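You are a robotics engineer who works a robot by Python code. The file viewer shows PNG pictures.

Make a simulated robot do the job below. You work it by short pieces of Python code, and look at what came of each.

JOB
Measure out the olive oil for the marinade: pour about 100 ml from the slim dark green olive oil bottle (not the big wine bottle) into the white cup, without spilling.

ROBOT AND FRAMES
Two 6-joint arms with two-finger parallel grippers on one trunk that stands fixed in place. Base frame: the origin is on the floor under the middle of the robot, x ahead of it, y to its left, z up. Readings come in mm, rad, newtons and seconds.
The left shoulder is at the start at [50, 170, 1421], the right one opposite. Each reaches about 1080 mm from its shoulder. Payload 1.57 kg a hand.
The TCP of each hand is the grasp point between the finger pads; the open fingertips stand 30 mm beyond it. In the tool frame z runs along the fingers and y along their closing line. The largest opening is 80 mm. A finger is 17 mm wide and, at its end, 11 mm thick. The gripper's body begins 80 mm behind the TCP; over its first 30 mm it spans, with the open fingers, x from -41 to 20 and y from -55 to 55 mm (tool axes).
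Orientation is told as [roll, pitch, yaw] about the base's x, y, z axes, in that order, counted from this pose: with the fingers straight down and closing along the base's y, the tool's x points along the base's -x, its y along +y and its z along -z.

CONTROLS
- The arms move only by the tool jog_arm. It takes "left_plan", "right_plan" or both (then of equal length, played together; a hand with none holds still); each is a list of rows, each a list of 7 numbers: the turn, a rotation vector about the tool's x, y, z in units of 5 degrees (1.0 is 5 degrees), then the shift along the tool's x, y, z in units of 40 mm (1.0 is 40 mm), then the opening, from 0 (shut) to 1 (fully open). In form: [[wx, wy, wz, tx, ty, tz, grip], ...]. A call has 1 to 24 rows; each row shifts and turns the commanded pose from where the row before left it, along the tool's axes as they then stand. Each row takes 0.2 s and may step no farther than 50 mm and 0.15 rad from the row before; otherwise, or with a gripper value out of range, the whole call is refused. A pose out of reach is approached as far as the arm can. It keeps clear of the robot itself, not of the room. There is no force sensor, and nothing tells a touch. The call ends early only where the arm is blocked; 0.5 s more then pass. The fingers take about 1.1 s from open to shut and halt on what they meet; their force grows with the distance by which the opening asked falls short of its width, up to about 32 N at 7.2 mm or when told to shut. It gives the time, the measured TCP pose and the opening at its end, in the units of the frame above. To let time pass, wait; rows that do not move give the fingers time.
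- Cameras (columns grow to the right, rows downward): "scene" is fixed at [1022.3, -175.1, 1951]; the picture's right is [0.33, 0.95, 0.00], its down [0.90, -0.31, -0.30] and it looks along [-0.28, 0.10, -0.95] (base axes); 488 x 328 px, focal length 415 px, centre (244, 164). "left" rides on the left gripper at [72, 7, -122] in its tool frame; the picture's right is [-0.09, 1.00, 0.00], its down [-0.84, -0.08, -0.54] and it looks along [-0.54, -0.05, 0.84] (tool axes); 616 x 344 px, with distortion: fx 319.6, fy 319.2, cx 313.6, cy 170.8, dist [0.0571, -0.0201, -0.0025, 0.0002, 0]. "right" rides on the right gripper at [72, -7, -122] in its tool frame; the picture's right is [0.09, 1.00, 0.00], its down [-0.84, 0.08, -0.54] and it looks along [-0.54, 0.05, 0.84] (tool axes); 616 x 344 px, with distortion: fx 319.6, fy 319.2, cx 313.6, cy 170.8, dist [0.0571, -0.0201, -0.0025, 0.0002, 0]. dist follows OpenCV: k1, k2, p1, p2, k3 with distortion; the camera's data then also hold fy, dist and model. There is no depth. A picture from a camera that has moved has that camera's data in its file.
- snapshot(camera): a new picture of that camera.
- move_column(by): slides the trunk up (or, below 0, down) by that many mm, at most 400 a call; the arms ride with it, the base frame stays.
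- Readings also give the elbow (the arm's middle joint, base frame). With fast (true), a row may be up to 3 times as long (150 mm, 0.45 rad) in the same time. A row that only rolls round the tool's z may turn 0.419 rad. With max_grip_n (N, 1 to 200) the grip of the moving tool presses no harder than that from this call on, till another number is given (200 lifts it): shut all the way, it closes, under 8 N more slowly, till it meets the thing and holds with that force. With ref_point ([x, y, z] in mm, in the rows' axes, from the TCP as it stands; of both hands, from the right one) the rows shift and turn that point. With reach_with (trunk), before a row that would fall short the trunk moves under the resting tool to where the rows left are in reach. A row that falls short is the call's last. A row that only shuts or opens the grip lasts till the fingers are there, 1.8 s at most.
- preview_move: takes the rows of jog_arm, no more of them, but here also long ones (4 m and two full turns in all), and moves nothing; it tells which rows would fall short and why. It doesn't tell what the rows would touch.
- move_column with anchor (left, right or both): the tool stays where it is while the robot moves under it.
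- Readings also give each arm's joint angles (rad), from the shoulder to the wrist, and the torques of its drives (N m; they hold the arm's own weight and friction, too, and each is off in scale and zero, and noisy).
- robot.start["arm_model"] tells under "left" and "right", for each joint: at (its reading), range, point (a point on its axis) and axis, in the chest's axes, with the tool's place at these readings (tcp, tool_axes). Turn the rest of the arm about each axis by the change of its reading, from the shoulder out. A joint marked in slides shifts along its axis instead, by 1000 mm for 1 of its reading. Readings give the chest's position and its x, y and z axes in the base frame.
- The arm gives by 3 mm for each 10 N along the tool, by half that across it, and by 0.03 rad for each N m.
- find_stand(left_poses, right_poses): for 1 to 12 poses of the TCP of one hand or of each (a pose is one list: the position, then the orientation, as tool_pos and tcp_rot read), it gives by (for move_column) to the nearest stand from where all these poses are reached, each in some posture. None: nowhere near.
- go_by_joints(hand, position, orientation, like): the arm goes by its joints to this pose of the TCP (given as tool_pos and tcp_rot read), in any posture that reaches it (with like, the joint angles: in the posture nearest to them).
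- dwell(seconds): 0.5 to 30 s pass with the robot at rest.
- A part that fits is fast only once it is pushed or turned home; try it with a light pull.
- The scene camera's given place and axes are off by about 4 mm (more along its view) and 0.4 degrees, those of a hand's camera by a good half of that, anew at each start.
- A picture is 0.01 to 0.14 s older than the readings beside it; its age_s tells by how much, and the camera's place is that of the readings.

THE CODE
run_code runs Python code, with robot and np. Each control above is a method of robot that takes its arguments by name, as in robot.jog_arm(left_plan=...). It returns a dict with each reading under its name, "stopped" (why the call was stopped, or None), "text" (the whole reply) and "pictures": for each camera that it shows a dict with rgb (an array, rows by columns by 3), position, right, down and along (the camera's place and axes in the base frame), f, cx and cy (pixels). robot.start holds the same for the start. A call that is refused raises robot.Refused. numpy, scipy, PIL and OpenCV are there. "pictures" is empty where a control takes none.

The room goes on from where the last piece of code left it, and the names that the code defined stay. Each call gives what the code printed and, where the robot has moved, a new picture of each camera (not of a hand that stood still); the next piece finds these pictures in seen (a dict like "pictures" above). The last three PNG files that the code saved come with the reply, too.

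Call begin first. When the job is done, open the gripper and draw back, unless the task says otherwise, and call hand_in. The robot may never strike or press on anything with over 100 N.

Request:
begin()

```text
The code runs in /workdir/runs/start0.
clock: 0.0
left_tool_pos: [719.1, 317.5, 1200.1]
left_tcp_rot: [0.0, -0.001, 0.0]
left_finger_gap: 79.9
left_joint angles: [0.218, 0.0, 0.143, 0.143, 0.0, -1.571, -0.218]
left_joint torques: [0.05, -0.04, 0.27, 0.36, -0.02, -0.01, 0.0]
left_elbow: [621.0, 296.6, 1420.1]
right_tool_pos: [684.9, -389.7, 1200.0]
right_tcp_rot: [-0.001, -0.001, 0.0]
right_finger_gap: 80.1
right_joint angles: [0.333, 0.0, 0.126, 0.145, 0.0, -1.571, -0.333]
right_joint torques: [-0.07, -0.05, -0.06, -0.25, -0.03, -0.02, 0.0]
right_elbow: [584.0, -360.1, 1423.3]
trunk travel left (down, up): [-926.0, 44.0]
chest position: [0.9, -0.2, 1420.1]
chest axes: [[1.0, 0.0, -0.0007], [0.0, 1.0, 0.0001], [0.0007, -0.0001, 1.0]]
at 0 s; pictures: scene, right, left
```

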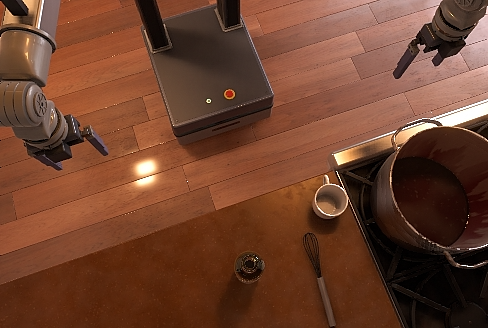

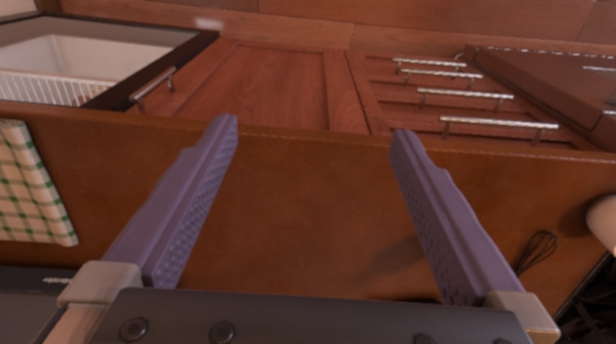

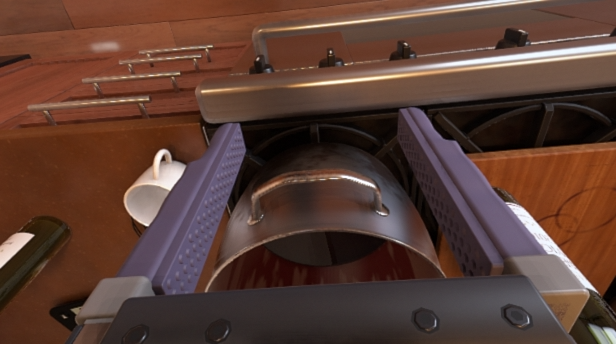

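```python
import json, cv2
from PIL import Image
s=robot.start
for k,v in s.items():
    if k=='pictures':
        for c,p in v.items():
            print(c,{a:(b if a!='rgb' else b.shape) for a,b in p.items()})
    else: print(k,v)
def save(img,name,sc=3,box=None):
    im=Image.fromarray(np.asarray(img).astype(np.uint8))
    if box: im=im.crop(box)
    im=im.resize((int(im.width*sc),int(im.height*sc)),Image.LANCZOS); im.save(name)
save(s['pictures']['scene']['rgb'],'a.png',3)
save(s['pictures']['left']['rgb'],'b.png',2.2)
```

```text
stopped None
text clock: 0.0
left_tool_pos: [719.1, 317.5, 1200.1]
left_tcp_rot: [0.0, -0.001, 0.0]
left_finger_gap: 79.9
left_joint angles: [0.218, 0.0, 0.143, 0.143, 0.0, -1.571, -0.218]
left_joint torques: [0.05, -0.04, 0.27, 0.36, -0.02, -0.01, 0.0]
left_elbow: [621.0, 296.6, 1420.1]
right_tool_pos: [684.9, -389.7, 1200.0]
right_tcp_rot: [-0.001, -0.001, 0.0]
right_finger_gap: 80.1
right_joint angles: [0.333, 0.0, 0.126, 0.145, 0.0, -1.571, -0.333]
right_joint torques: [-0.07, -0.05, -0.06, -0.25, -0.03, -0.02, 0.0]
right_elbow: [584.0, -360.1, 1423.3]
trunk travel left (down, up): [-926.0, 44.0]
chest position: [0.9, -0.2, 1420.1]
chest axes: [[1.0, 0.0, -0.0007], [0.0, 1.0, 0.0001], [0.0007, -0.0001, 1.0]]
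clock 0.0
left_tool_pos [719.1, 317.5, 1200.1]
left_tcp_rot [0.0, -0.001, 0.0]
left_finger_gap 79.9
left_joint angles [0.218, 0.0, 0.143, 0.143, 0.0, -1.571, -0.218]
left_joint torques [0.05, -0.04, 0.27, 0.36, -0.02, -0.01, 0.0]
left_elbow [621.0, 296.6, 1420.1]
right_tool_pos [684.9, -389.7, 1200.0]
right_tcp_rot [-0.001, -0.001, 0.0]
right_finger_gap 80.1
right_joint angles [0.333, 0.0, 0.126, 0.145, 0.0, -1.571, -0.333]
right_joint torques [-0.07, -0.05, -0.06, -0.25, -0.03, -0.02, 0.0]
right_elbow [584.0, -360.1, 1423.3]
trunk travel left (down, up) [-926.0, 44.0]
chest position [0.9, -0.2, 1420.1]
chest axes [[1.0, 0.0, -0.0007], [0.0, 1.0, 0.0001], [0.0007, -0.0001, 1.0]]
scene {'position': array([1022.3, -175.1, 1951. ]), 'right': array([0.3264, 0.9452, 0.    ]), 'down': array([ 0.9026, -0.3117, -0.297 ]), 'along': array([-0.2807,  0.097 , -0.9549]), 'f': 415.2, 'cx': 244.0, 'cy': 164.0, 'age_s': 0.099, 'rgb': (328, 488, 3)}
right {'position': array([ 611. , -397.4, 1320.8]), 'right': array([-9.150e-02,  9.958e-01,  1.000e-04]), 'down': array([0.838 , 0.077 , 0.5402]), 'along': array([ 0.538 ,  0.0495, -0.8416]), 'f': 319.6, 'cx': 313.6, 'cy': 170.8, 'fy': 319.2, 'dist': array([ 0.0571, -0.0201, -0.0025,  0.0002,  0.    ]), 'model': 'radial', 'age_s': 0.13, 'rgb': (344, 616, 3)}
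left {'position': array([ 647.7,  324.2, 1321.7]), 'right': array([9.100e-02, 9.959e-01, 7.000e-04]), 'down': array([ 0.837 , -0.0769,  0.5418]), 'along': array([ 0.5397, -0.0487, -0.8405]), 'f': 319.6, 'cx': 313.6, 'cy': 170.8, 'fy': 319.2, 'dist': array([ 0.0571, -0.0201, -0.0025,  0.0002,  0.    ]), 'model': 'radial', 'age_s': 0.119, 'rgb': (344, 616, 3)}
arm_model {'left': {'at': [0.21834, 0.0, 0.14259, 0.14259, -0.00017, -1.57062, -0.21834], 'range': [[-1.8675, 1.8675], [0.0, 0.0], [0.0, 0.24435], [0.0, 0.24435], [-2.86234, 2.86234], [-2.00713, 2.00713], [-3.00197, 3.00197]], 'point': [[49.1, 170.1, -109.3], [49.0, 170.1, 0.7], [461.5, 261.7, 1.0], [620.2, 296.9, 1.1], [620.2, 296.9, 1.1], [717.8, 318.6, 1.2], [717.9, 318.6, -63.8]], 'axis': [[-0.0007, 0.0001, 1.0], [0.0, 0.0, 0.0], [0.9763, 0.2167, 0.0007], [0.9763, 0.2167, 0.0007], [-0.9763, -0.2167, -0.0007], [0.2167, -0.9762, 0.0], [-0.0009, -0.0002, 1.0]], 'slides': [False, False, True, True, False, False, False], 'tcp': [718.0, 318.6, -218.8], 'tool_axes': [[-1.0, -0.0001, -0.0009], [-0.0001, 1.0, 0.0002], [0.0009, 0.0002, -1.0]]}, 'right': {'at': [0.33406, 0.0, 0.12549, 0.14434, 0.0, -1.5708, -0.33406], 'range': [[-1.8675, 1.8675], [0.0, 0.0], [0.0, 0.24435], [0.0, 0.24435], [-2.86234, 2.86234], [-2.00713, 2.00713], [-3.00197, 3.00197]], 'point': [[49.1, -169.9, -109.3], [49.0, -169.9, 0.7], [432.1, -302.8, 1.0], [587.4, -356.7, 1.1], [587.4, -356.7, 1.1], [681.9, -389.5, 1.2], [681.9, -389.5, -63.8]], 'axis': [[0.0007, -0.0001, -1.0], [0.0, 0.0, 0.0], [0.9447, -0.3279, 0.0007], [0.9447, -0.3279, 0.0007], [0.9447, -0.3279, 0.0007], [-0.3279, -0.9447, -0.0001], [0.0006, -0.0002, -1.0]], 'slides': [False, False, True, True, False, False, False], 'tcp': [682.0, -389.5, -218.8], 'tool_axes': [[-1.0, 0.0, -0.0006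], [0.0, 1.0, -0.0002], [0.0006, -0.0002, -1.0]]}}
at 0 s; pictures: a.png, b.png
```

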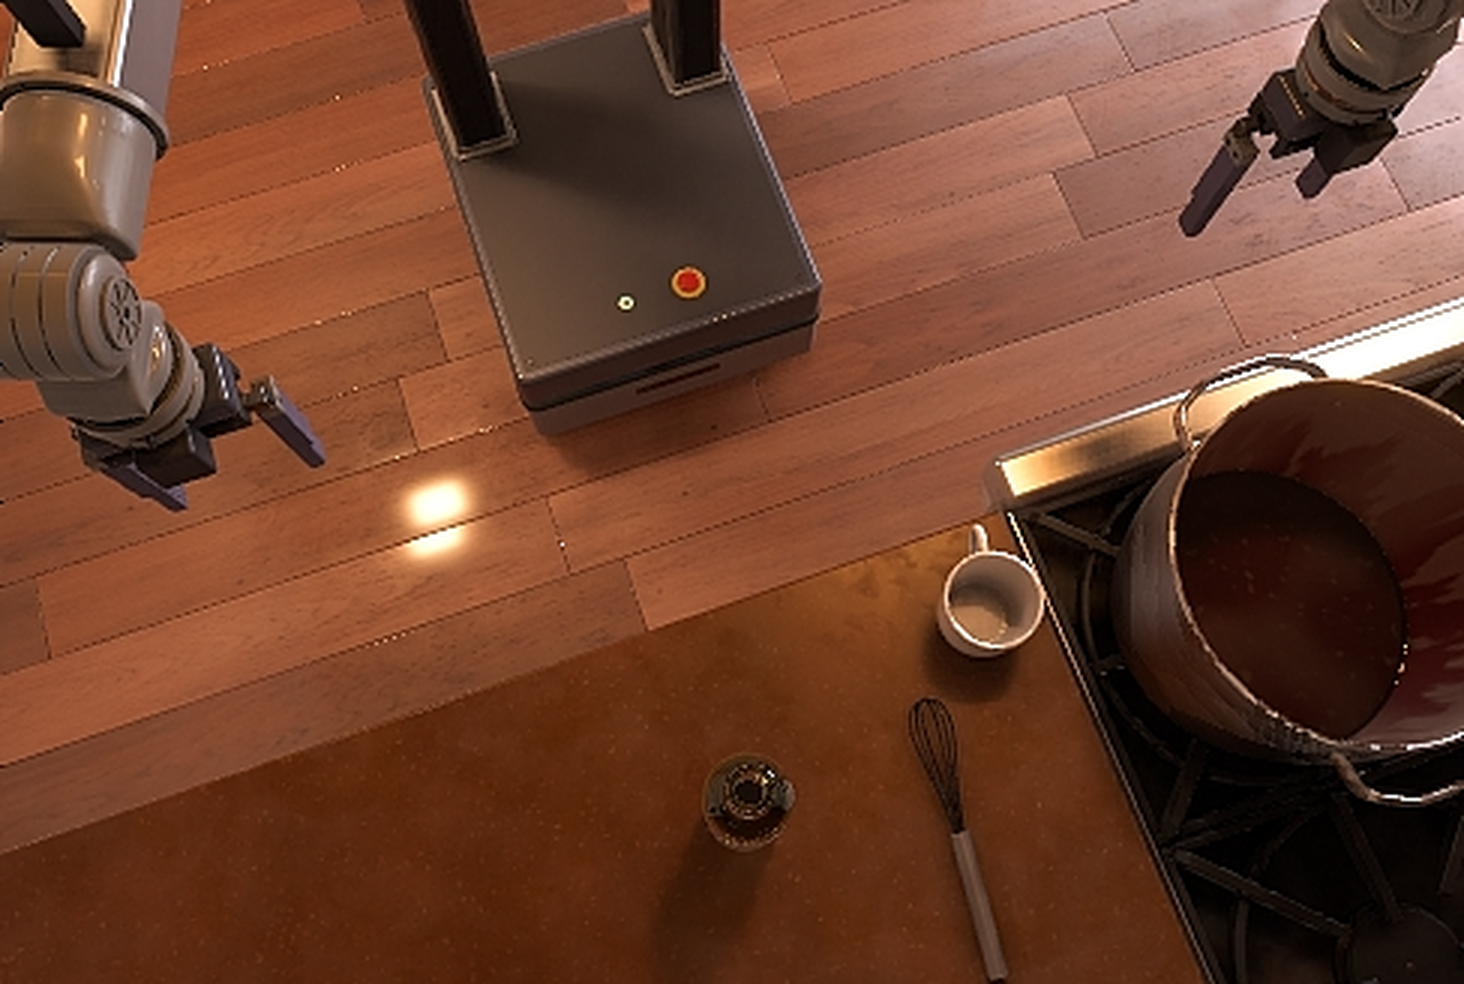

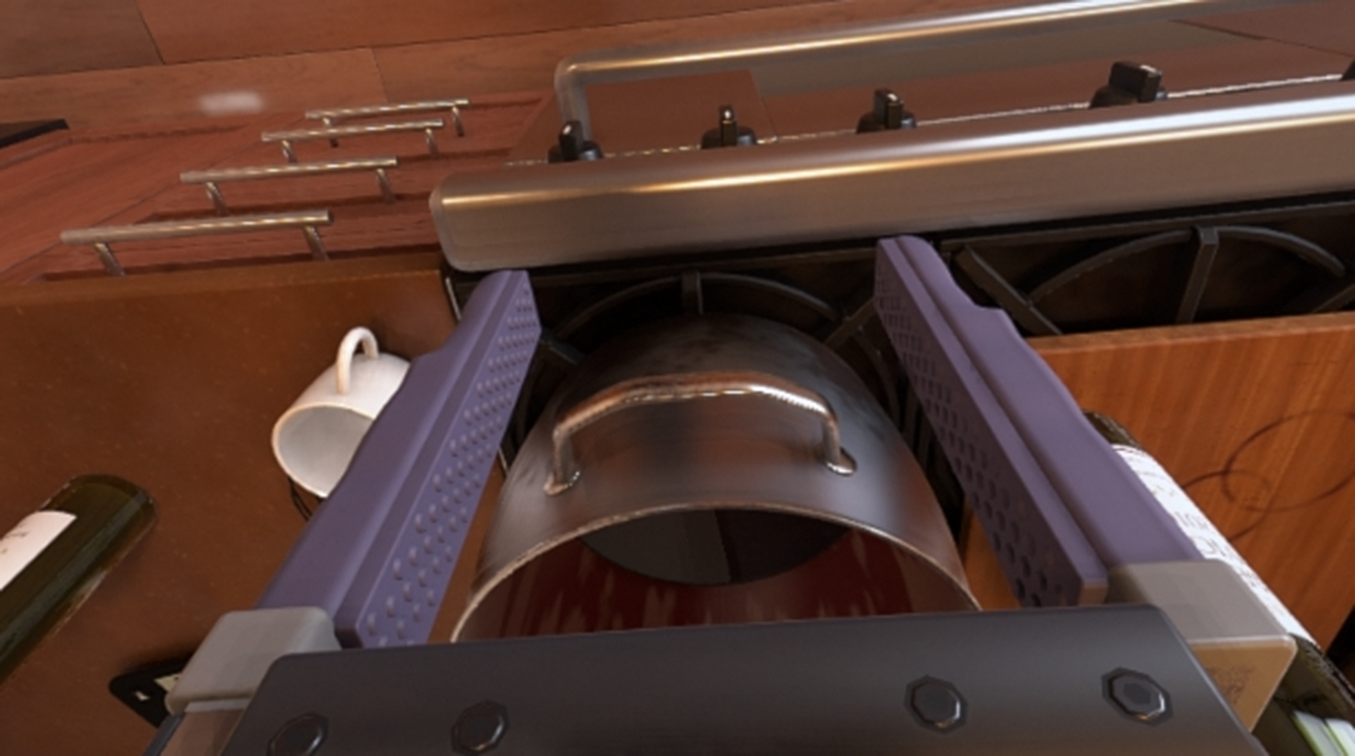

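```python
from scipy.spatial.transform import Rotation as Rot
np.set_printoptions(precision=3,suppress=True,linewidth=150)
def Kof(p): return np.array([[p['f'],0,p['cx']],[0,p.get('fy',p['f']),p['cy']],[0,0,1.]])
def ray(p,u,v):
    d=p.get('dist',np.zeros(5))
    n=cv2.undistortPoints(np.array([[[u,v]]],float),Kof(p),np.asarray(d,float))[0,0]
    r=np.array(p['right'])*n[0]+np.array(p['down'])*n[1]+np.array(p['along'])
    return np.array(p['position'],float),r/np.linalg.norm(r)
def proj(p,X):
    X=np.atleast_2d(np.array(X,float))-p['position']
    Pc=X@np.array([p['right'],p['down'],p['along']]).T
    d=p.get('dist',np.zeros(5))
    uv,_=cv2.projectPoints(Pc.reshape(-1,1,3),np.zeros(3),np.zeros(3),Kof(p),np.asarray(d,float))
    return uv[:,0]
def onz(p,u,v,z):
    o,r=ray(p,u,v); return o+r*(z-o[2])/r[2]
def tri(*obs):
    A=np.zeros((3,3));b=np.zeros(3);L=[]
    for p,u,v in obs:
        o,r=ray(p,u,v);M=np.eye(3)-np.outer(r,r);A+=M;b+=M@o;L.append((M,o))
    X=np.linalg.solve(A,b)
    return X,[round(float(np.linalg.norm(M@(X-o))),1) for M,o in L]
P0=s['pictures']
S,L,R=P0['scene'],P0['left'],P0['right']
print('cup handle top',tri((S,326,176),(L,162,150)))
print('cup rim c',tri((S,331,201),(L,152,205)))
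print('whisk',tri((S,309,233),(R,545,231)))
print('counter corner',tri((S,334,170),(L,200,122)))
for z in (880,900,920,940):
    print(z,onz(S,0,284,z),onz(S,334,170,z),onz(R,0,107,z),onz(R,610,157,z),onz(L,0,130,z),onz(L,200,115,z))
print(onz(S,250,268,920),onz(S,250,264,1170), onz(L,48,232,920))
save(S['rgb'],'a.png',8,(215,160,375,310))
```

```text
cup handle top (array([829.076, 110.098, 958.342]), [3.5, 3.5])
cup rim c (array([894.178,  87.939, 989.116]), [1.6, 1.6])
whisk (array([944.589,  18.245, 924.275]), [5.4, 5.4])
counter corner (array([812.75 , 149.602, 913.406]), [4.6, 4.6])
880 [ 804.498 -739.601  880.   ] [802.443 156.944 880.   ] [ 827.94  -821.179  880.   ] [826.785  82.61  880.   ] [ 819.15  -154.675  880.   ] [819.271 141.615 880.   ]
900 [ 808.565 -729.06   900.   ] [806.548 150.743 900.   ] [ 818.097 -801.951  900.   ] [816.994  60.831 900.   ] [ 811.387 -132.992  900.   ] [811.502 149.883 900.   ]
920 [ 812.632 -718.518  920.   ] [810.654 144.543 920.   ] [ 808.254 -782.723  920.   ] [807.204  39.052 920.   ] [ 803.624 -111.308  920.   ] [803.734 158.15  920.   ]
940 [ 816.7   -707.977  940.   ] [814.76  138.342 940.   ] [ 798.411 -763.496  940.   ] [797.413  17.273 940.   ] [795.86  -89.625 940.   ] [795.965 166.417 940.   ]
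[ 972.319 -142.462  920.   ] [ 977.716 -148.022 1170.   ] [ 986.592 -147.507  920.   ]
at 0 s; pictures: a.png
```

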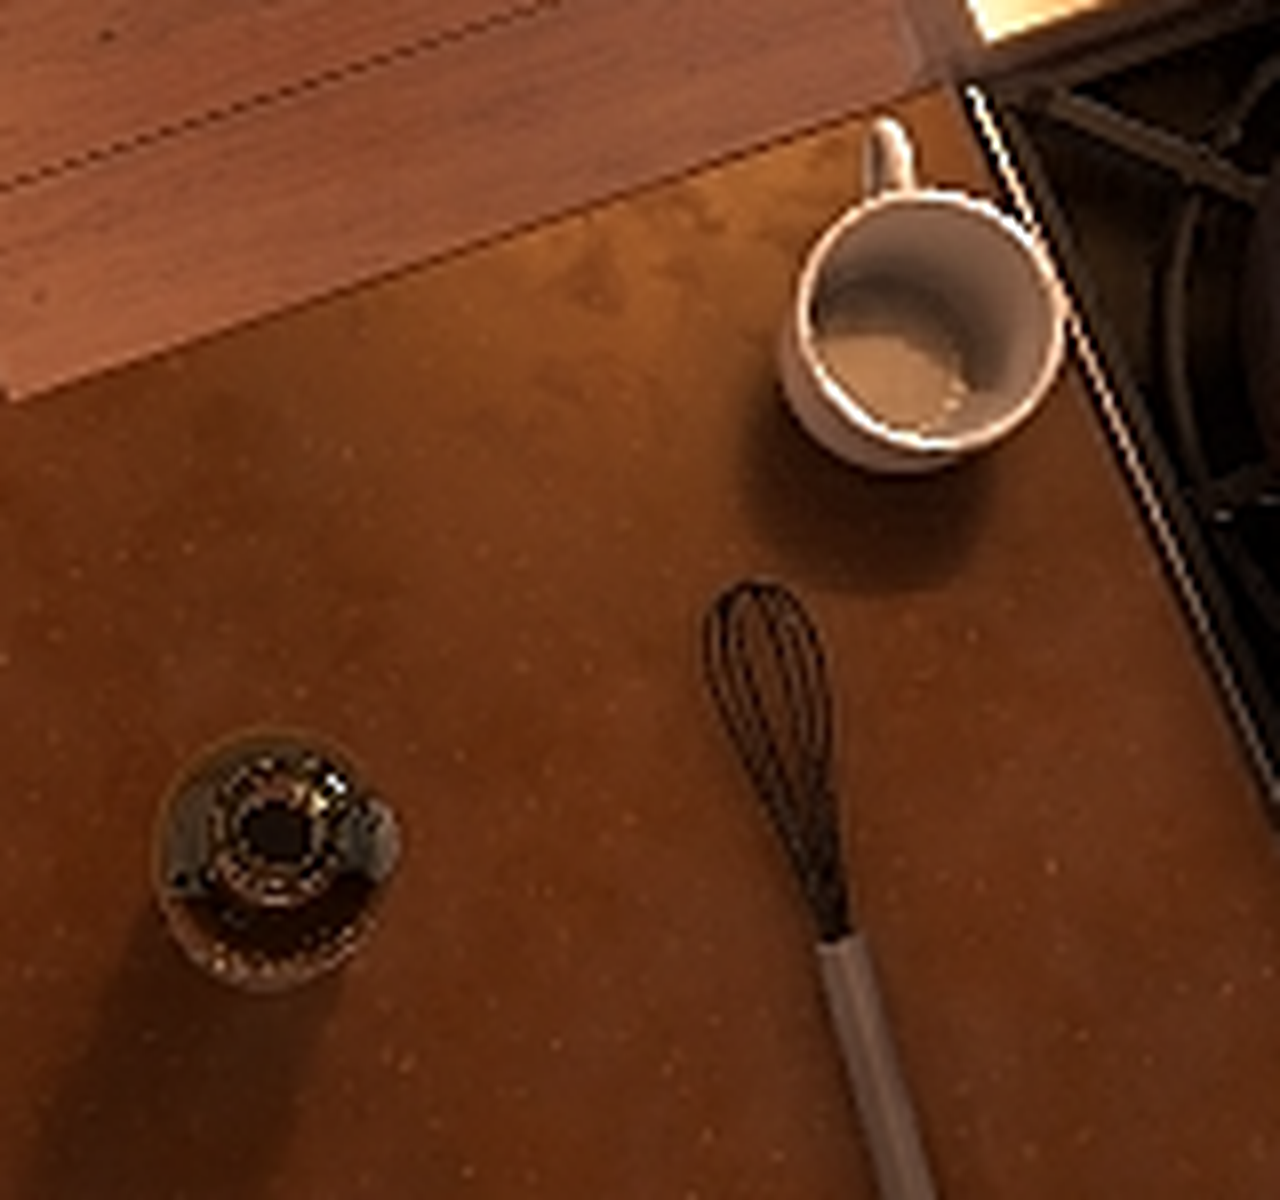

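```python
R0=np.diag([-1.,1,-1])
def rpy2R(a): return Rot.from_euler('xyz',a).as_matrix()@R0
def R2rpy(Rm): return Rot.from_matrix(Rm@R0.T).as_euler('xyz')
cur=dict(s)
def pose(h,r=None):
    r=r or cur
    return np.array(r[h+'_tool_pos'],float),rpy2R(r[h+'_tcp_rot'])
def row(p0,Ra,p1,Rb,g):
    w=Rot.from_matrix(Ra.T@Rb).as_rotvec()/np.radians(5)
    t=Ra.T@(p1-p0)/40
    return [*map(float,w),*map(float,t),float(g)]
def interp(p0,Ra,p1,Rb,n):
    rv=Rot.from_matrix(Ra.T@Rb).as_rotvec()
    return [(p0+(p1-p0)*k/n,Ra@Rot.from_rotvec(rv*k/n).as_matrix()) for k in range(n+1)]
def rows_of(ps,g): return [row(*ps[i],*ps[i+1],g) for i in range(len(ps)-1)]
p,Rm=pose('right')
for name,p1,R1 in [('down100',p+[0,0,-100],Rm),('down300',p+[-100,0,-300],Rm),('pitch',p+[0,0,100],rpy2R([0,-1.0,0]))]:
    r=robot.preview_move(right_plan=rows_of(interp(p,Rm,p1,R1,8),1))
    print(name,r['text'])
print(robot.find_stand(right_poses=[[975,-145,1020,0,-1.2,0]])['text'])
print(robot.find_stand(right_poses=[[975,-145,1020,0,-1.2,0]],left_poses=[[700,145,1200,0,0,0]])['text'])
```

```text
down100 right hand would fall short: row 1, 2, 3, 4, 5, 6, 7, 8 (row 1: the arm can't take that pose from this posture; short by 12.0 mm and 0.0 rad; the last pose is in reach with the trunk moved by -100.0 mm; with reach_with the robot looks for a place from which the rows are in reach)
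down300 right hand would fall short: row 1, 2, 3, 4, 5, 6, 7, 8 (row 1: the arm can't take that pose from this posture; short by 39.0 mm and 0.0 rad; the last pose is in reach with the trunk moved by -300.0 mm; with reach_with the robot looks for a place from which the rows are in reach)
pitch right hand would fall short: row 1, 2, 3, 4, 5, 6, 7, 8 (row 1: the arm can't take that pose from this posture; short by 13.0 mm and 0.122 rad; another posture of the arm reaches the last pose; with reach_with the robot looks for a place from which the rows are in reach)
by: None
by: None
at 0 s; pictures: scene
```

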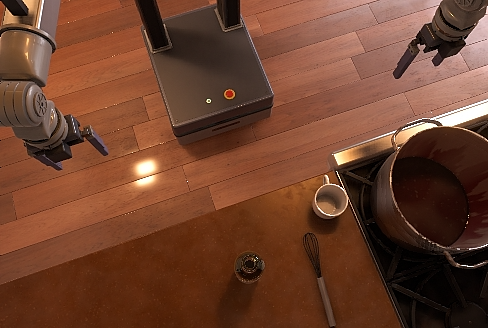

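```python
from scipy.optimize import least_squares
AM=s['arm_model']
def FKc(h,q,full=False):
    m=AM[h]; Rm=np.eye(3); t=np.zeros(3); pts=[]
    for i in range(7):
        d=q[i]-m['at'][i]; a=np.array(m['axis'][i],float); pt=np.array(m['point'][i],float)
        pts.append(Rm@pt+t)
        if np.linalg.norm(a)<.5: continue
        a/=np.linalg.norm(a)
        if m['slides'][i]: t=t+Rm@a*d*1000
        else:
            Ri=Rot.from_rotvec(a*d).as_matrix(); t=t+Rm@(pt-Ri@pt); Rm=Rm@Ri
    T=Rot.from_matrix(np.array(m['tool_axes']).T).as_matrix()
    return (Rm@np.array(m['tcp'])+t,Rm@T,pts) if full else (Rm@np.array(m['tcp'])+t,Rm@T)
def FK(h,q,r=None):
    r=r or cur
    C=np.array(r['chest axes']).T; p,Rm=FKc(h,q)
    return C@p+np.array(r['chest position']),C@Rm
def toolR(head,pitch,roll):
    # heading (deg, about z), pitch down (deg), roll about tool z (deg); roll 0: camera on top
    B=np.array([[0,0,1],[0,-1,0],[1,0,0.]]).T  # x up, y right, z ahead
    return Rot.from_euler('z',head,degrees=True).as_matrix()@Rot.from_euler('y',pitch,degrees=True).as_matrix()@B@Rot.from_euler('z',roll,degrees=True).as_matrix()
def IK(h,wxy,Rt,q0):
    def mk(x): return [x[0],0,x[1],x[1],x[2],x[3],x[4]]
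    def f(x):
        p,Rm=FK(h,mk(x)); w=p-220*Rm[:,2]
        return np.r_[(w[:2]-wxy)/100,Rot.from_matrix(Rt.T@Rm).as_rotvec()]
    x0=[q0[0],(q0[2]+q0[3])/2,q0[4],q0[5],q0[6]]
    r=least_squares(f,x0); return np.array(mk(r.x)),r.cost
for h in ('left','right'):
    print(h,FK(h,cur[h+'_joint angles']),pose(h))
print(toolR(0,0,0),np.linalg.det(toolR(0,0,0)))
for h,w,hd in (('right',[560,-300],25),('left',[560,230],-25)):
  for q5 in(-1.5,1.5):
    for q7 in (-1.5,1.5):
        print(h,IK(h,np.array(w),toolR(hd,0,0),[0.2,0,.07,.07,q5,-.6,q7]))
# rolled for pour
for ro in (0,-45,-90,-110):
    print(ro,toolR(25,0,ro)[:,0])
```

```text
left (array([ 719.524,  318.317, 1200.829]), array([[-1., -0., -0.],
       [-0.,  1.,  0.],
       [ 0.,  0., -1.]])) (array([ 719.1,  317.5, 1200.1]), array([[-1.   ,  0.   ,  0.001],
       [ 0.   ,  1.   ,  0.   ],
       [-0.001,  0.   , -1.   ]]))
right (array([ 684.043, -389.375, 1200.784]), array([[-1., -0., -0.],
       [-0.,  1., -0.],
       [ 0., -0., -1.]])) (array([ 684.9, -389.7, 1200. ]), array([[-1.   ,  0.   ,  0.001],
       [ 0.   ,  1.   , -0.001],
       [-0.001, -0.001, -1.   ]]))
[[ 0.  0.  1.]
 [ 0. -1.  0.]
 [ 1.  0.  0.]] 1.0
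right (array([ 0.249,  0.   ,  0.063,  0.063, -1.571,  0.686, -1.571]), np.float64(2.007144309790932e-22))
right (array([ 0.249,  0.   ,  0.063,  0.063,  1.571, -0.686,  1.571]), np.float64(2.8582486017688303e-21))
right (array([ 0.249,  0.   ,  0.063,  0.063,  1.571, -0.686,  1.571]), np.float64(5.555396261222783e-22))
right (array([ 0.249,  0.   ,  0.063,  0.063,  1.571, -0.686,  1.571]), np.float64(1.1946300751345607e-22))
left (array([ 0.117,  0.   ,  0.057,  0.057, -1.571,  0.554, -1.571]), np.float64(3.946222836735453e-31))
left (array([ 0.117,  0.   ,  0.057,  0.057,  1.571, -0.553,  1.571]), np.float64(1.932094621147584e-29))
left (array([ 0.117,  0.   ,  0.057,  0.057,  1.571, -0.553,  1.571]), np.float64(3.196573065667007e-20))
left (array([ 0.117,  0.   ,  0.057,  0.057,  1.571, -0.553,  1.571]), np.float64(2.7059992479215385e-30))
0 [0. 0. 1.]
-45 [-0.299  0.641  0.707]
-90 [-0.423  0.906  0.   ]
-110 [-0.397  0.852 -0.342]
at 0 s; pictures: none, as the robot has not moved
```

```python
grip={'left':1.0,'right':1.0}
def upd(r):
    for k,v in r.items():
        if k!='pictures': cur[k]=v
    if r.get('stopped'): print('STOPPED',r['stopped'])
    return r
def show():
    for h in ('left','right'):
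        p,Rm=pose(h); print(h,'tcp',p,'wrist',p-220*Rm[:,2],'z',Rm[:,2],'x',Rm[:,0],'gap',cur[h+'_finger_gap'],'q',cur[h+'_joint angles'],'tau',cur[h+'_joint torques'])
    print('chest',cur['chest position'],'t',cur['clock'])
def play(paths,**kw):
    rows={h:rows_of(ps,grip[h]) for h,ps in paths.items()}
    n=len(next(iter(rows.values())))
    for i in range(0,n,24):
        r=upd(robot.jog_arm(**{h+'_plan':rw[i:i+24] for h,rw in rows.items()},**kw))
        if r.get('stopped'): print(r['text']); break
    return r
def jpath(h,q1,n):
    q0=np.array(cur[h+'_joint angles'],float)
    ps=[FK(h,q0+(q1-q0)*k/n) for k in range(n+1)]
    pm,Rm=pose(h); dp=pm-ps[0][0]; dR=Rot.from_matrix(Rm@ps[0][1].T).as_rotvec()
    return [(p+dp*np.array([1-k/n,1-k/n,1-k/n]),Rot.from_rotvec(dR*(1-k/n)).as_matrix()@Rr) for k,(p,Rr) in enumerate(ps)]
def steps(ps):
    return max(np.linalg.norm(ps[i+1][0]-ps[i][0]) for i in range(len(ps)-1)),max(Rot.from_matrix(ps[i][1].T@ps[i+1][1]).magnitude() for i in range(len(ps)-1))
qr,_=IK('right',np.array([520,-330]),toolR(25,0,0),[0.2,0,.07,.07,1.5,-.6,1.5])
ql,_=IK('left',np.array([520,230]),toolR(-20,0,0),[0.2,0,.07,.07,1.5,-.6,1.5])
paths={'left':jpath('left',ql,24),'right':jpath('right',qr,24)}
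for h in paths: print(h,steps(paths[h]))
print(robot.preview_move(**{h+'_plan':rows_of(ps,1) for h,ps in paths.items()})['text'])
```

```text
left (np.float64(17.011042383623558), 0.14194335882803244)
right (np.float64(14.536786411353795), 0.1381186072276965)
every row is in reach
at 0 s; pictures: scene
```

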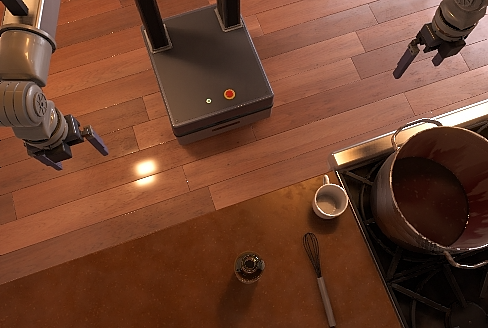

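```python
r=play(paths); show(); print(r['pictures'].keys())
```

```text
left tcp [ 727.3  154.9 1419.4] wrist [ 520.457  229.84  1419.447] z [ 0.94  -0.341 -0.   ] x [-0.001 -0.004  1.   ] gap 79.9 q [0.127, 0.0, 0.037, 0.037, 1.571, -0.475, 1.567] tau [-0.04, -0.01, 0.11, 0.2, 0.47, 0.01, -0.05]
right tcp [ 718.4 -236.7 1420.8] wrist [ 519.206 -330.09  1421.   ] z [ 0.905  0.424 -0.001] x [ 0.001 -0.001  1.   ] gap 80.1 q [0.328, 0.0, 0.038, 0.056, 1.569, -0.766, 1.574] tau [0.37, -0.05, -0.29, -0.5, 0.57, -0.03, 0.04]
chest [0.9, 0.3, 1420.7] t 5.6
dict_keys([])
at 6 s; pictures: scene, right, left
```

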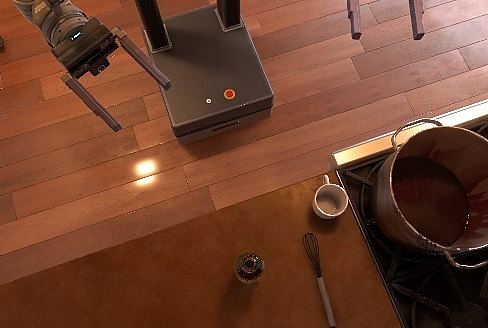

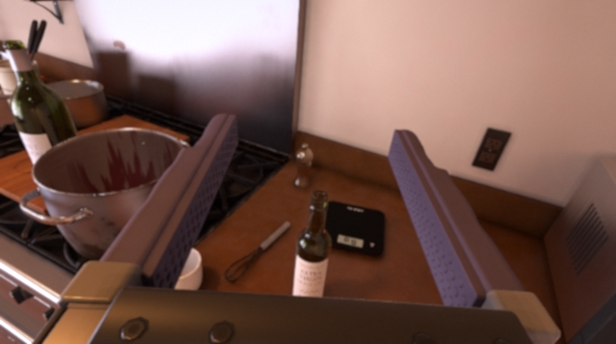

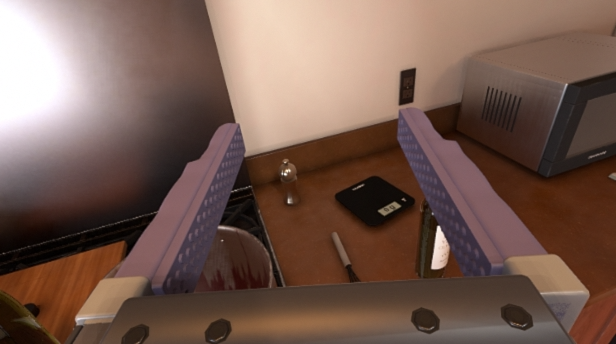

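```python
V1=dict(seen)
L,R=seen['left'],seen['right']
save(R['rgb'],'a.png',7,(260,130,420,300)); save(L['rgb'],'b.png',7,(300,150,470,290))
print('scale disp',tri((R,351,242),(L,390,208)))
for uv in [(335,196),(375,176),(415,200),(373,224)]: print(onz(L,*uv,930))
print('mouth',tri((R,320,194),(S,250,264)))
```

```text
scale disp (array([1176.331, -174.347,  932.395]), [2.0, 2.0])
[1295.854  -66.953  930.   ]
[1332.456 -215.827  930.   ]
[1181.439 -253.111  930.   ]
[1146.438 -107.1    930.   ]
mouth (array([ 979.154, -148.925, 1194.975]), [0.0, 0.0])
at 6 s; pictures: a.png, b.png
```

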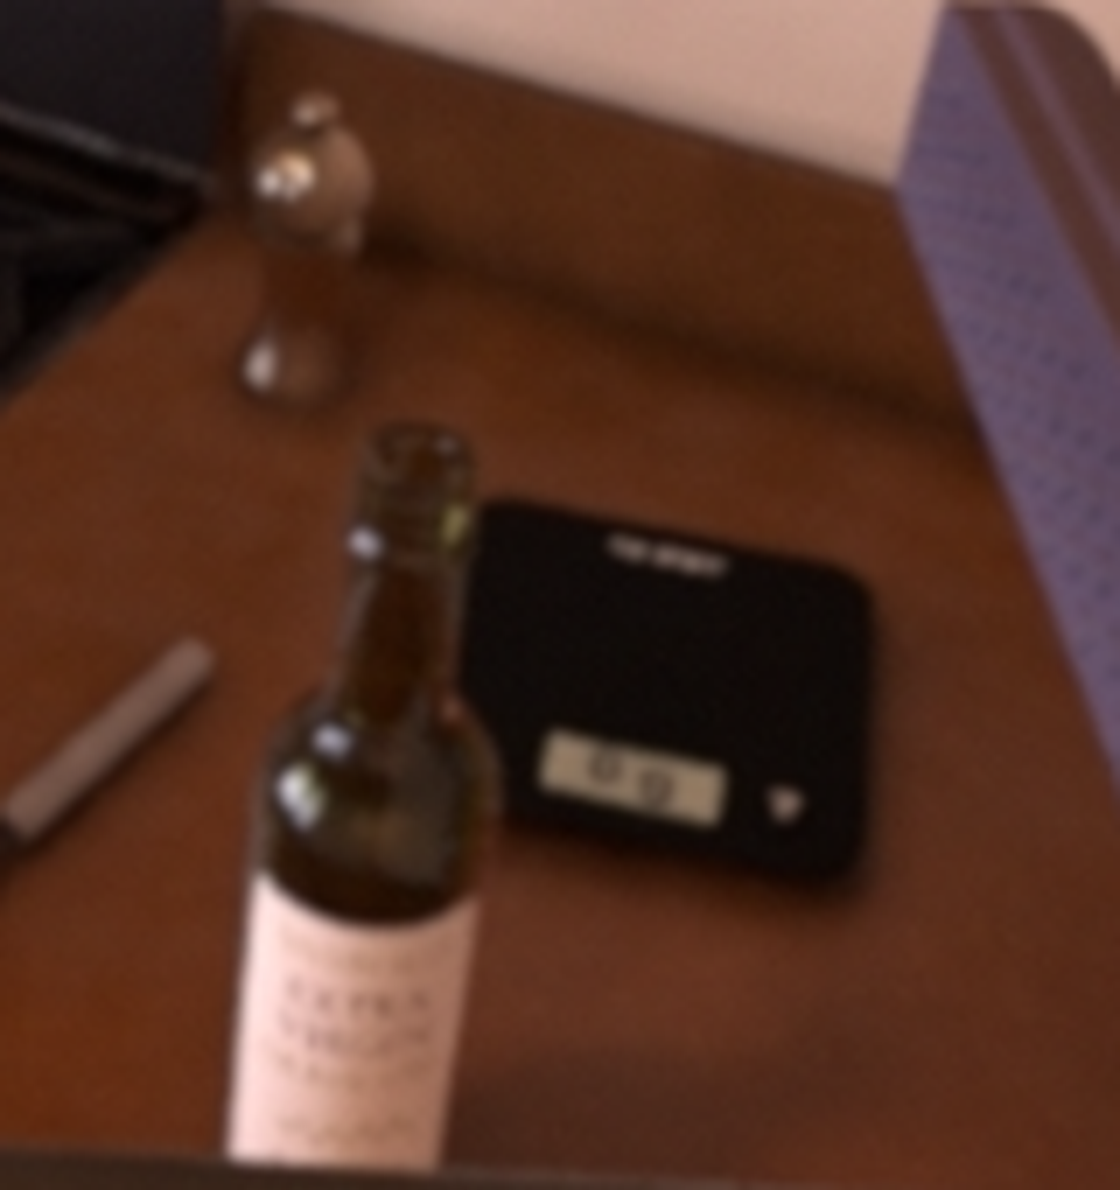

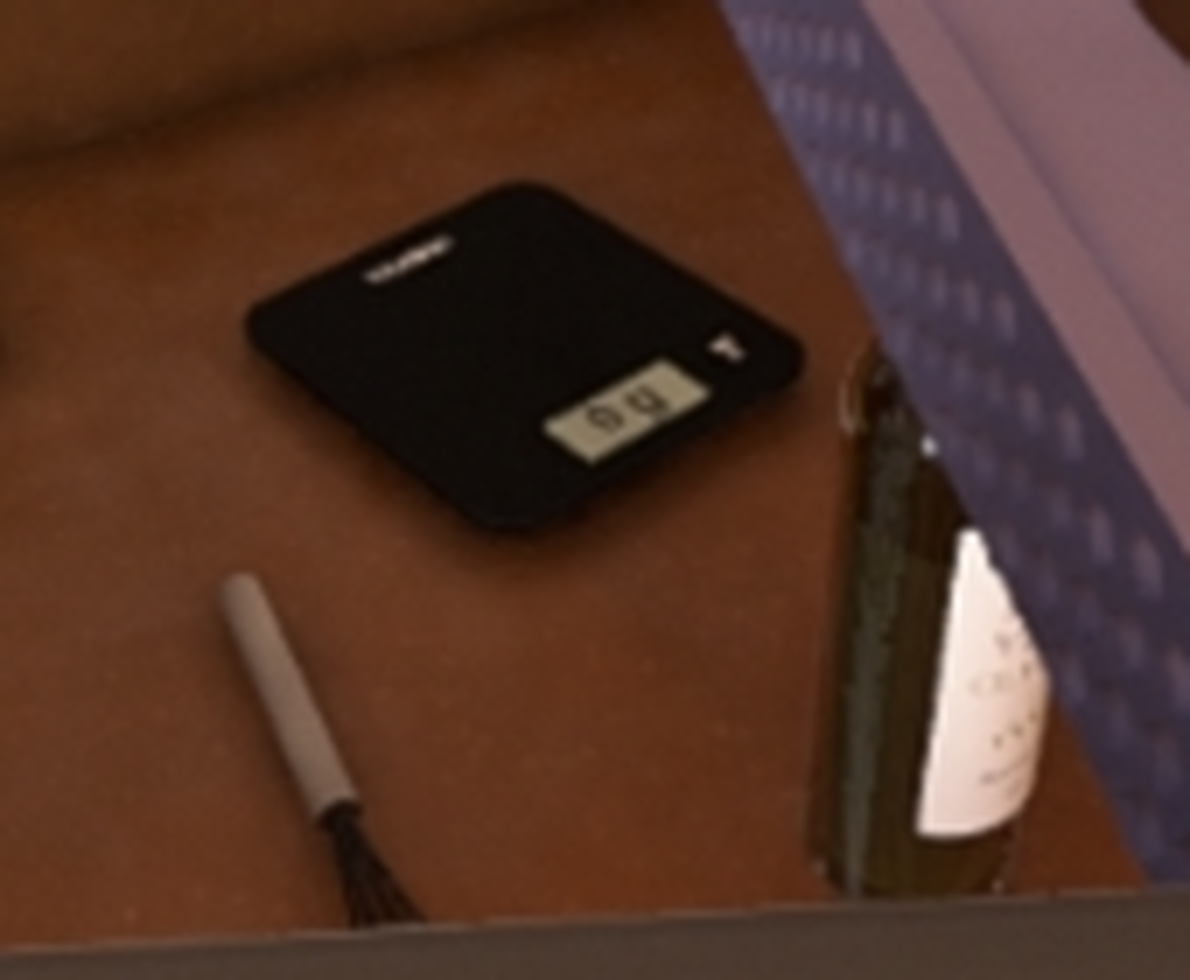

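```python
def snap(c):
    r=robot.snapshot(camera=c); upd(r); return r['pictures'][c]
views=[]
r=upd(robot.move_column(by=-200)); show()
V2={c:snap(c) for c in ('left','right','scene')}
save(V2['left']['rgb'],'a.png',2.4);save(V2['right']['rgb'],'b.png',2.4)
```

```text
left tcp [ 726.7  156.4 1220.9] wrist [ 519.857  231.34  1220.839] z [ 0.94  -0.341  0.   ] x [-0.001 -0.003  1.   ] gap 79.9 q [0.127, 0.0, 0.037, 0.037, 1.573, -0.475, 1.567] tau [-0.37, -0.02, -0.21, -0.06, 0.34, 0.1, 0.04]
right tcp [ 717.1 -236.1 1220.8] wrist [ 518.    -329.689 1221.333] z [ 0.905  0.425 -0.002] x [ 0.003 -0.     1.   ] gap 80.1 q [0.33, 0.0, 0.038, 0.056, 1.567, -0.768, 1.574] tau [-0.02, -0.05, -0.25, -0.27, 0.55, 0.01, 0.04]
chest [0.9, -0.5, 1219.9] t 8.5
at 9 s; pictures: scene, right, left, a.png, b.png
```

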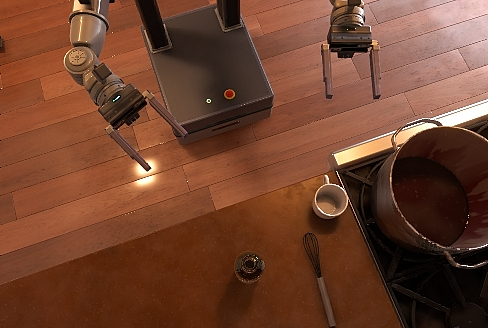

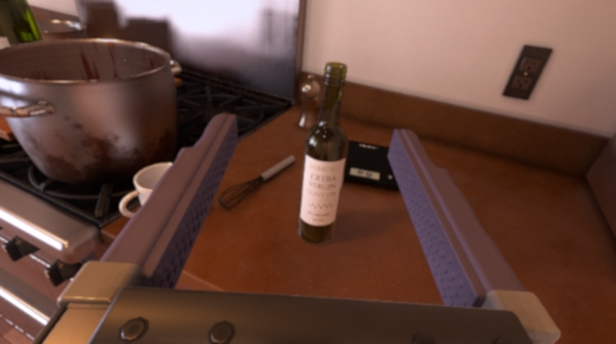

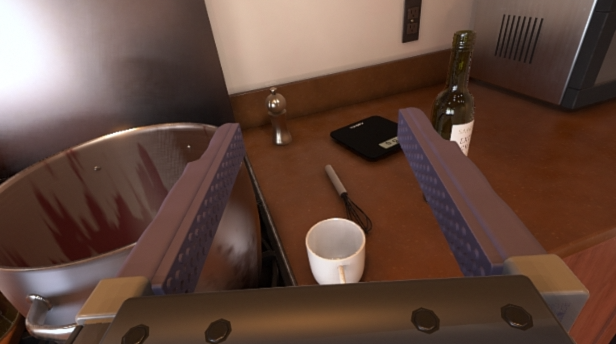

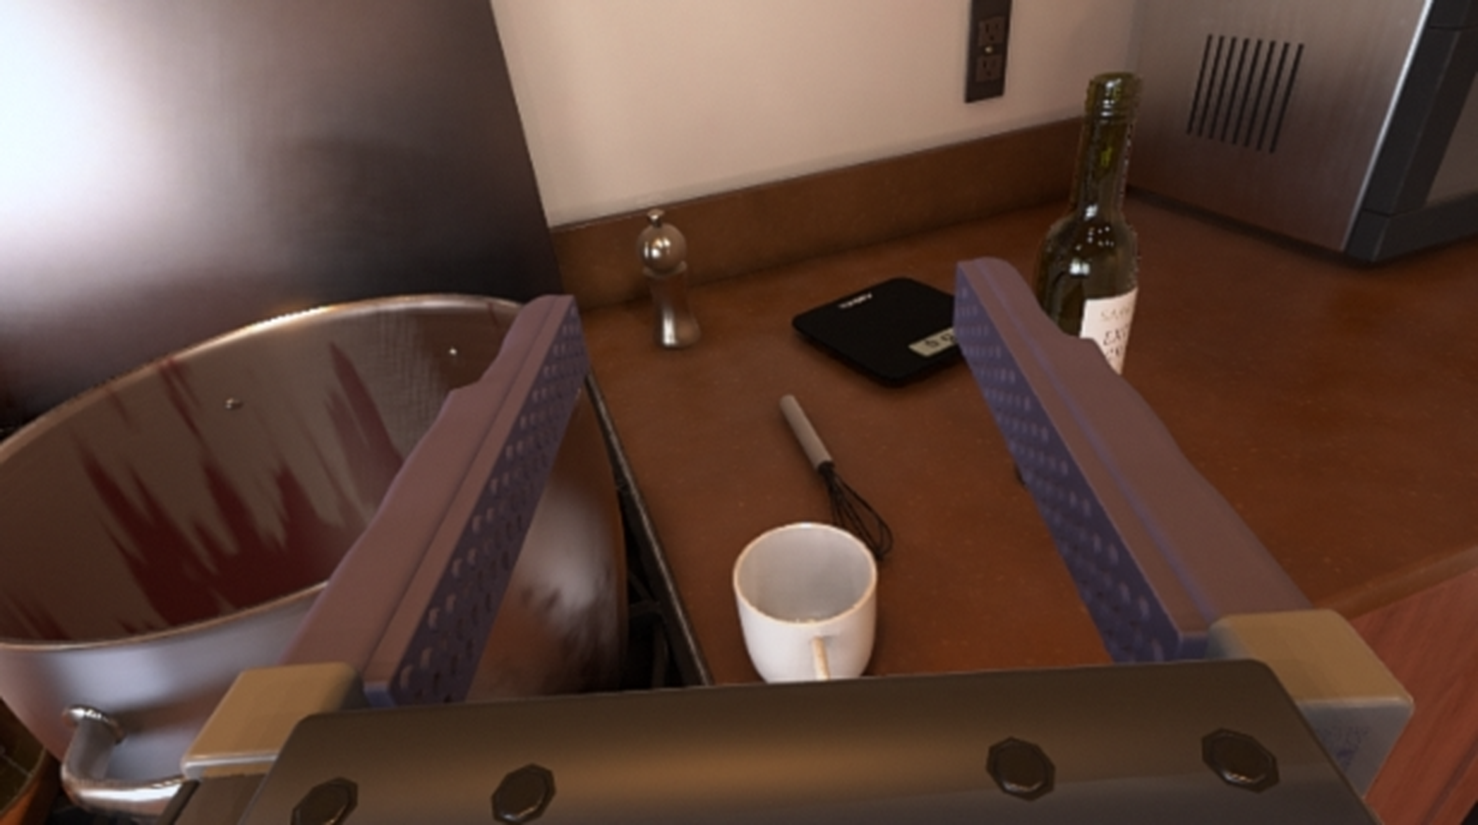

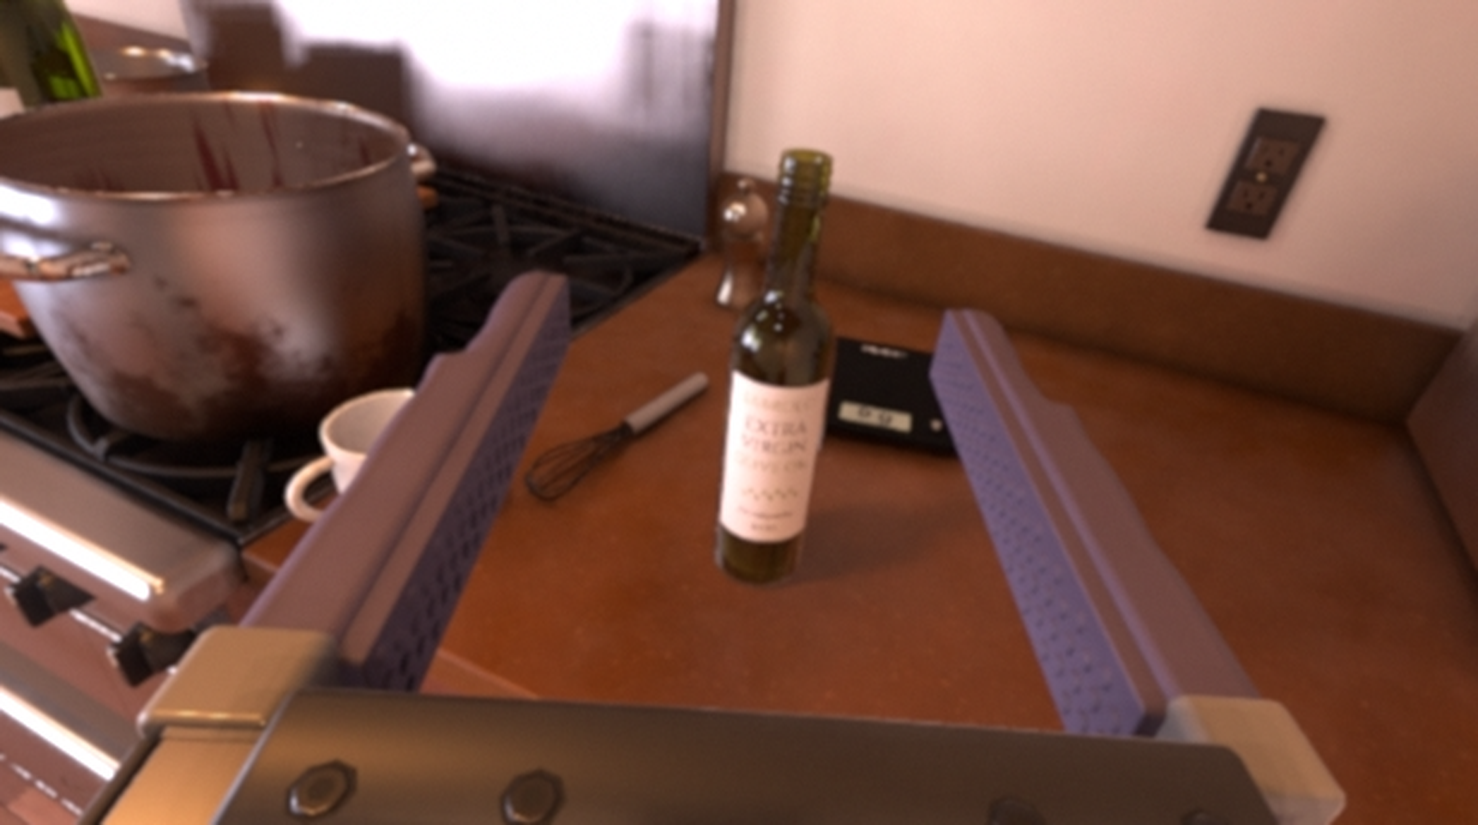

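```python
def fitcircle(obs,x0):
    def f(x):
        out=[]
        for p,pts in obs:
            for u,v in pts:
                X=onz(p,u,v,x[2]); out.append(np.hypot(X[0]-x[0],X[1]-x[1])-x[3])
        return out
    r=least_squares(f,x0); return r.x,np.std(r.fun)
S=V2['scene'];L=V2['left'];R=V2['right']
potS=np.array([(1178,560),(1200,440),(1300,380),(1400,395),(1230,700),(1350,748),(1450,740)])/3-.33
potL=np.array([(400,298),(250,328),(100,390),(20,645),(200,628),(320,585)])/2.4-.3
potR=np.array([(240,96),(100,102),(400,130),(300,190),(150,198),(30,187)])/2.4-.3
print('pot',fitcircle([(S,potS),(L,potL),(R,potR)],[950,310,1120,130]))
print('pot handle',tri((R,20,110),(L,29,322)), onz(S,405,127,1095),onz(S,425,120,1095))
cupS=np.array([(800,320),(930,190),(1065,320),(935,450),(840,225),(1030,230),(1025,412),(840,410)])/8+[215,160]-.44
cupL=np.array([(734,577),(806,523),(877,572),(806,623),(755,540),(857,538),(858,608),(755,610)])/2.4-.3
print('cup',fitcircle([(S,cupS),(L,cupL)],[894,88,990,39]))
print('mouth',tri((R,805/2.4,157/2.4),(L,1115/2.4,77/2.4),(S,249.4,264)))
```

```text
pot (array([ 967.12 ,  298.267, 1117.167,  130.908]), np.float64(5.578786625897752))
pot handle (array([ 901.032,  418.582, 1012.348]), [2.4, 2.4]) [ 806.033  277.863 1095.   ] [ 805.328  327.396 1095.   ]
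cup (array([891.43 ,  87.058, 999.546,  38.11 ]), np.float64(1.3149834177500035))
mouth (array([ 979.455, -148.389, 1193.892]), [2.3, 2.8, 1.6])
at 9 s; pictures: none, as the robot has not moved
```

```python
def wrist(h):
    p,Rm=pose(h); return p-220*Rm[:,2]
def wpath(h,wxy,Rt,n):
    p,Ra=pose(h); w0=p-220*Ra[:,2]; w1=np.array([wxy[0],wxy[1],w0[2]])
    return [(w+220*Rr[:,2],Rr) for w,Rr in interp(w0,Ra,w1,Rt,n)]
def go(h,wxy,Rt,mm=20,rad=0.1,**kw):
    ps=wpath(h,wxy,Rt,40); a,b=steps(ps); n=int(max(2,np.ceil(40*a/mm),np.ceil(40*b/rad)))
    return play({h:wpath(h,wxy,Rt,n)},**kw)
CV=[]
go('left',[620,160],toolR(-15,25,0)); CV.append(snap('left'))
go('left',[668,147],toolR(-15,35,0)); CV.append(snap('left')); show()
save(CV[0]['rgb'],'a.png',2.4)
```

```text
left tcp [ 843.6  100.1 1094.1] wrist [ 669.428  147.853 1219.733] z [ 0.792 -0.217 -0.571] x [ 0.551 -0.151  0.821] gap 79.9 q [-0.035, 0.0, 0.11, 0.11, 0.319, -0.646, 2.749] tau [0.49, 0.0, -0.02, 0.03, 0.15, 0.72, 0.01]
right tcp [ 717.4 -236.1 1220.5] wrist [ 518.113 -329.29  1221.057] z [ 0.906  0.424 -0.003] x [ 0.003 -0.     1.   ] gap 80.1 q [0.33, 0.0, 0.038, 0.056, 1.567, -0.768, 1.574] tau [0.0, -0.05, 0.03, 0.13, 0.64, -0.01, -0.01]
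chest [1.2, -0.6, 1219.8] t 12.0
at 12 s; pictures: scene, right, left, a.png
```

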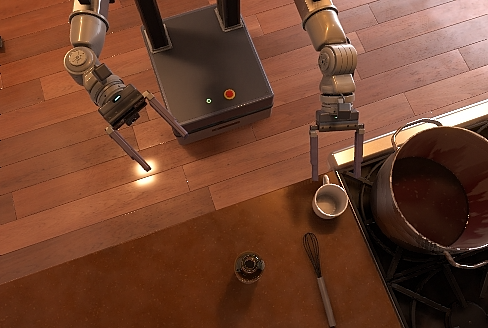

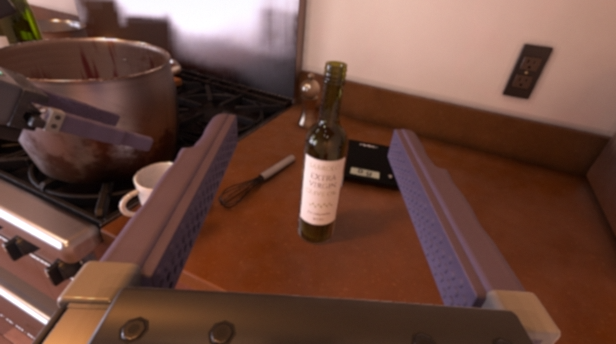

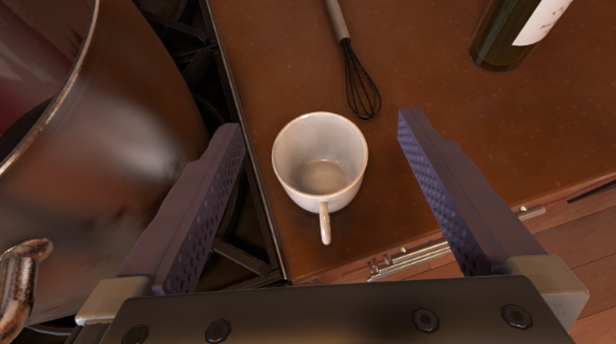

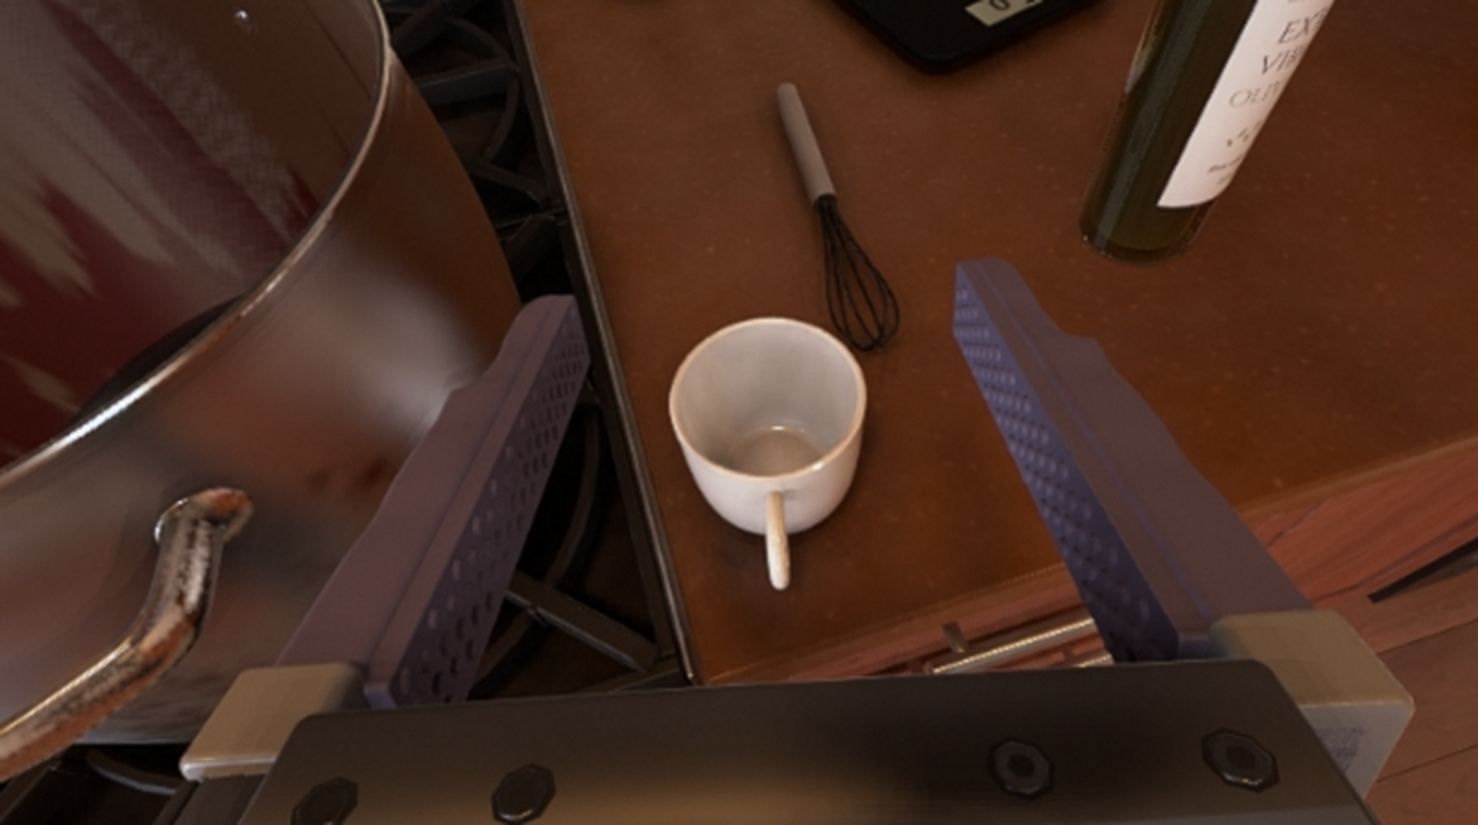

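```python
def hd(a): return np.array([np.cos(np.radians(a)),np.sin(np.radians(a))])
C=np.array([892,87.])
go('left',C-175*hd(-22),toolR(-22,43,0)); CV.append(snap('left'))
save(CV[1]['rgb'],'a.png',7,(250,95,400,255));save(CV[2]['rgb'],'b.png',7,(240,120,400,300))
show()
```

```text
left tcp [ 878.    92.  1069.2] wrist [ 729.191  152.288 1219.604] z [ 0.676 -0.274 -0.684] x [ 0.637 -0.249  0.73 ] gap 79.9 q [-0.026, 0.0, 0.14, 0.14, 0.36, -0.82, 2.646] tau [-0.45, 0.0, 0.5, 0.59, 0.32, 0.77, -0.01]
right tcp [ 717.5 -236.2 1220.4] wrist [ 518.028 -328.992 1221.154] z [ 0.907  0.422 -0.003] x [ 0.004 -0.     1.   ] gap 80.1 q [0.33, 0.0, 0.038, 0.056, 1.567, -0.768, 1.574] tau [0.01, -0.05, 0.09, 0.15, 0.63, -0.01, -0.02]
chest [1.2, -0.6, 1219.8] t 13.1
at 13 s; pictures: scene, left, a.png, b.png
```

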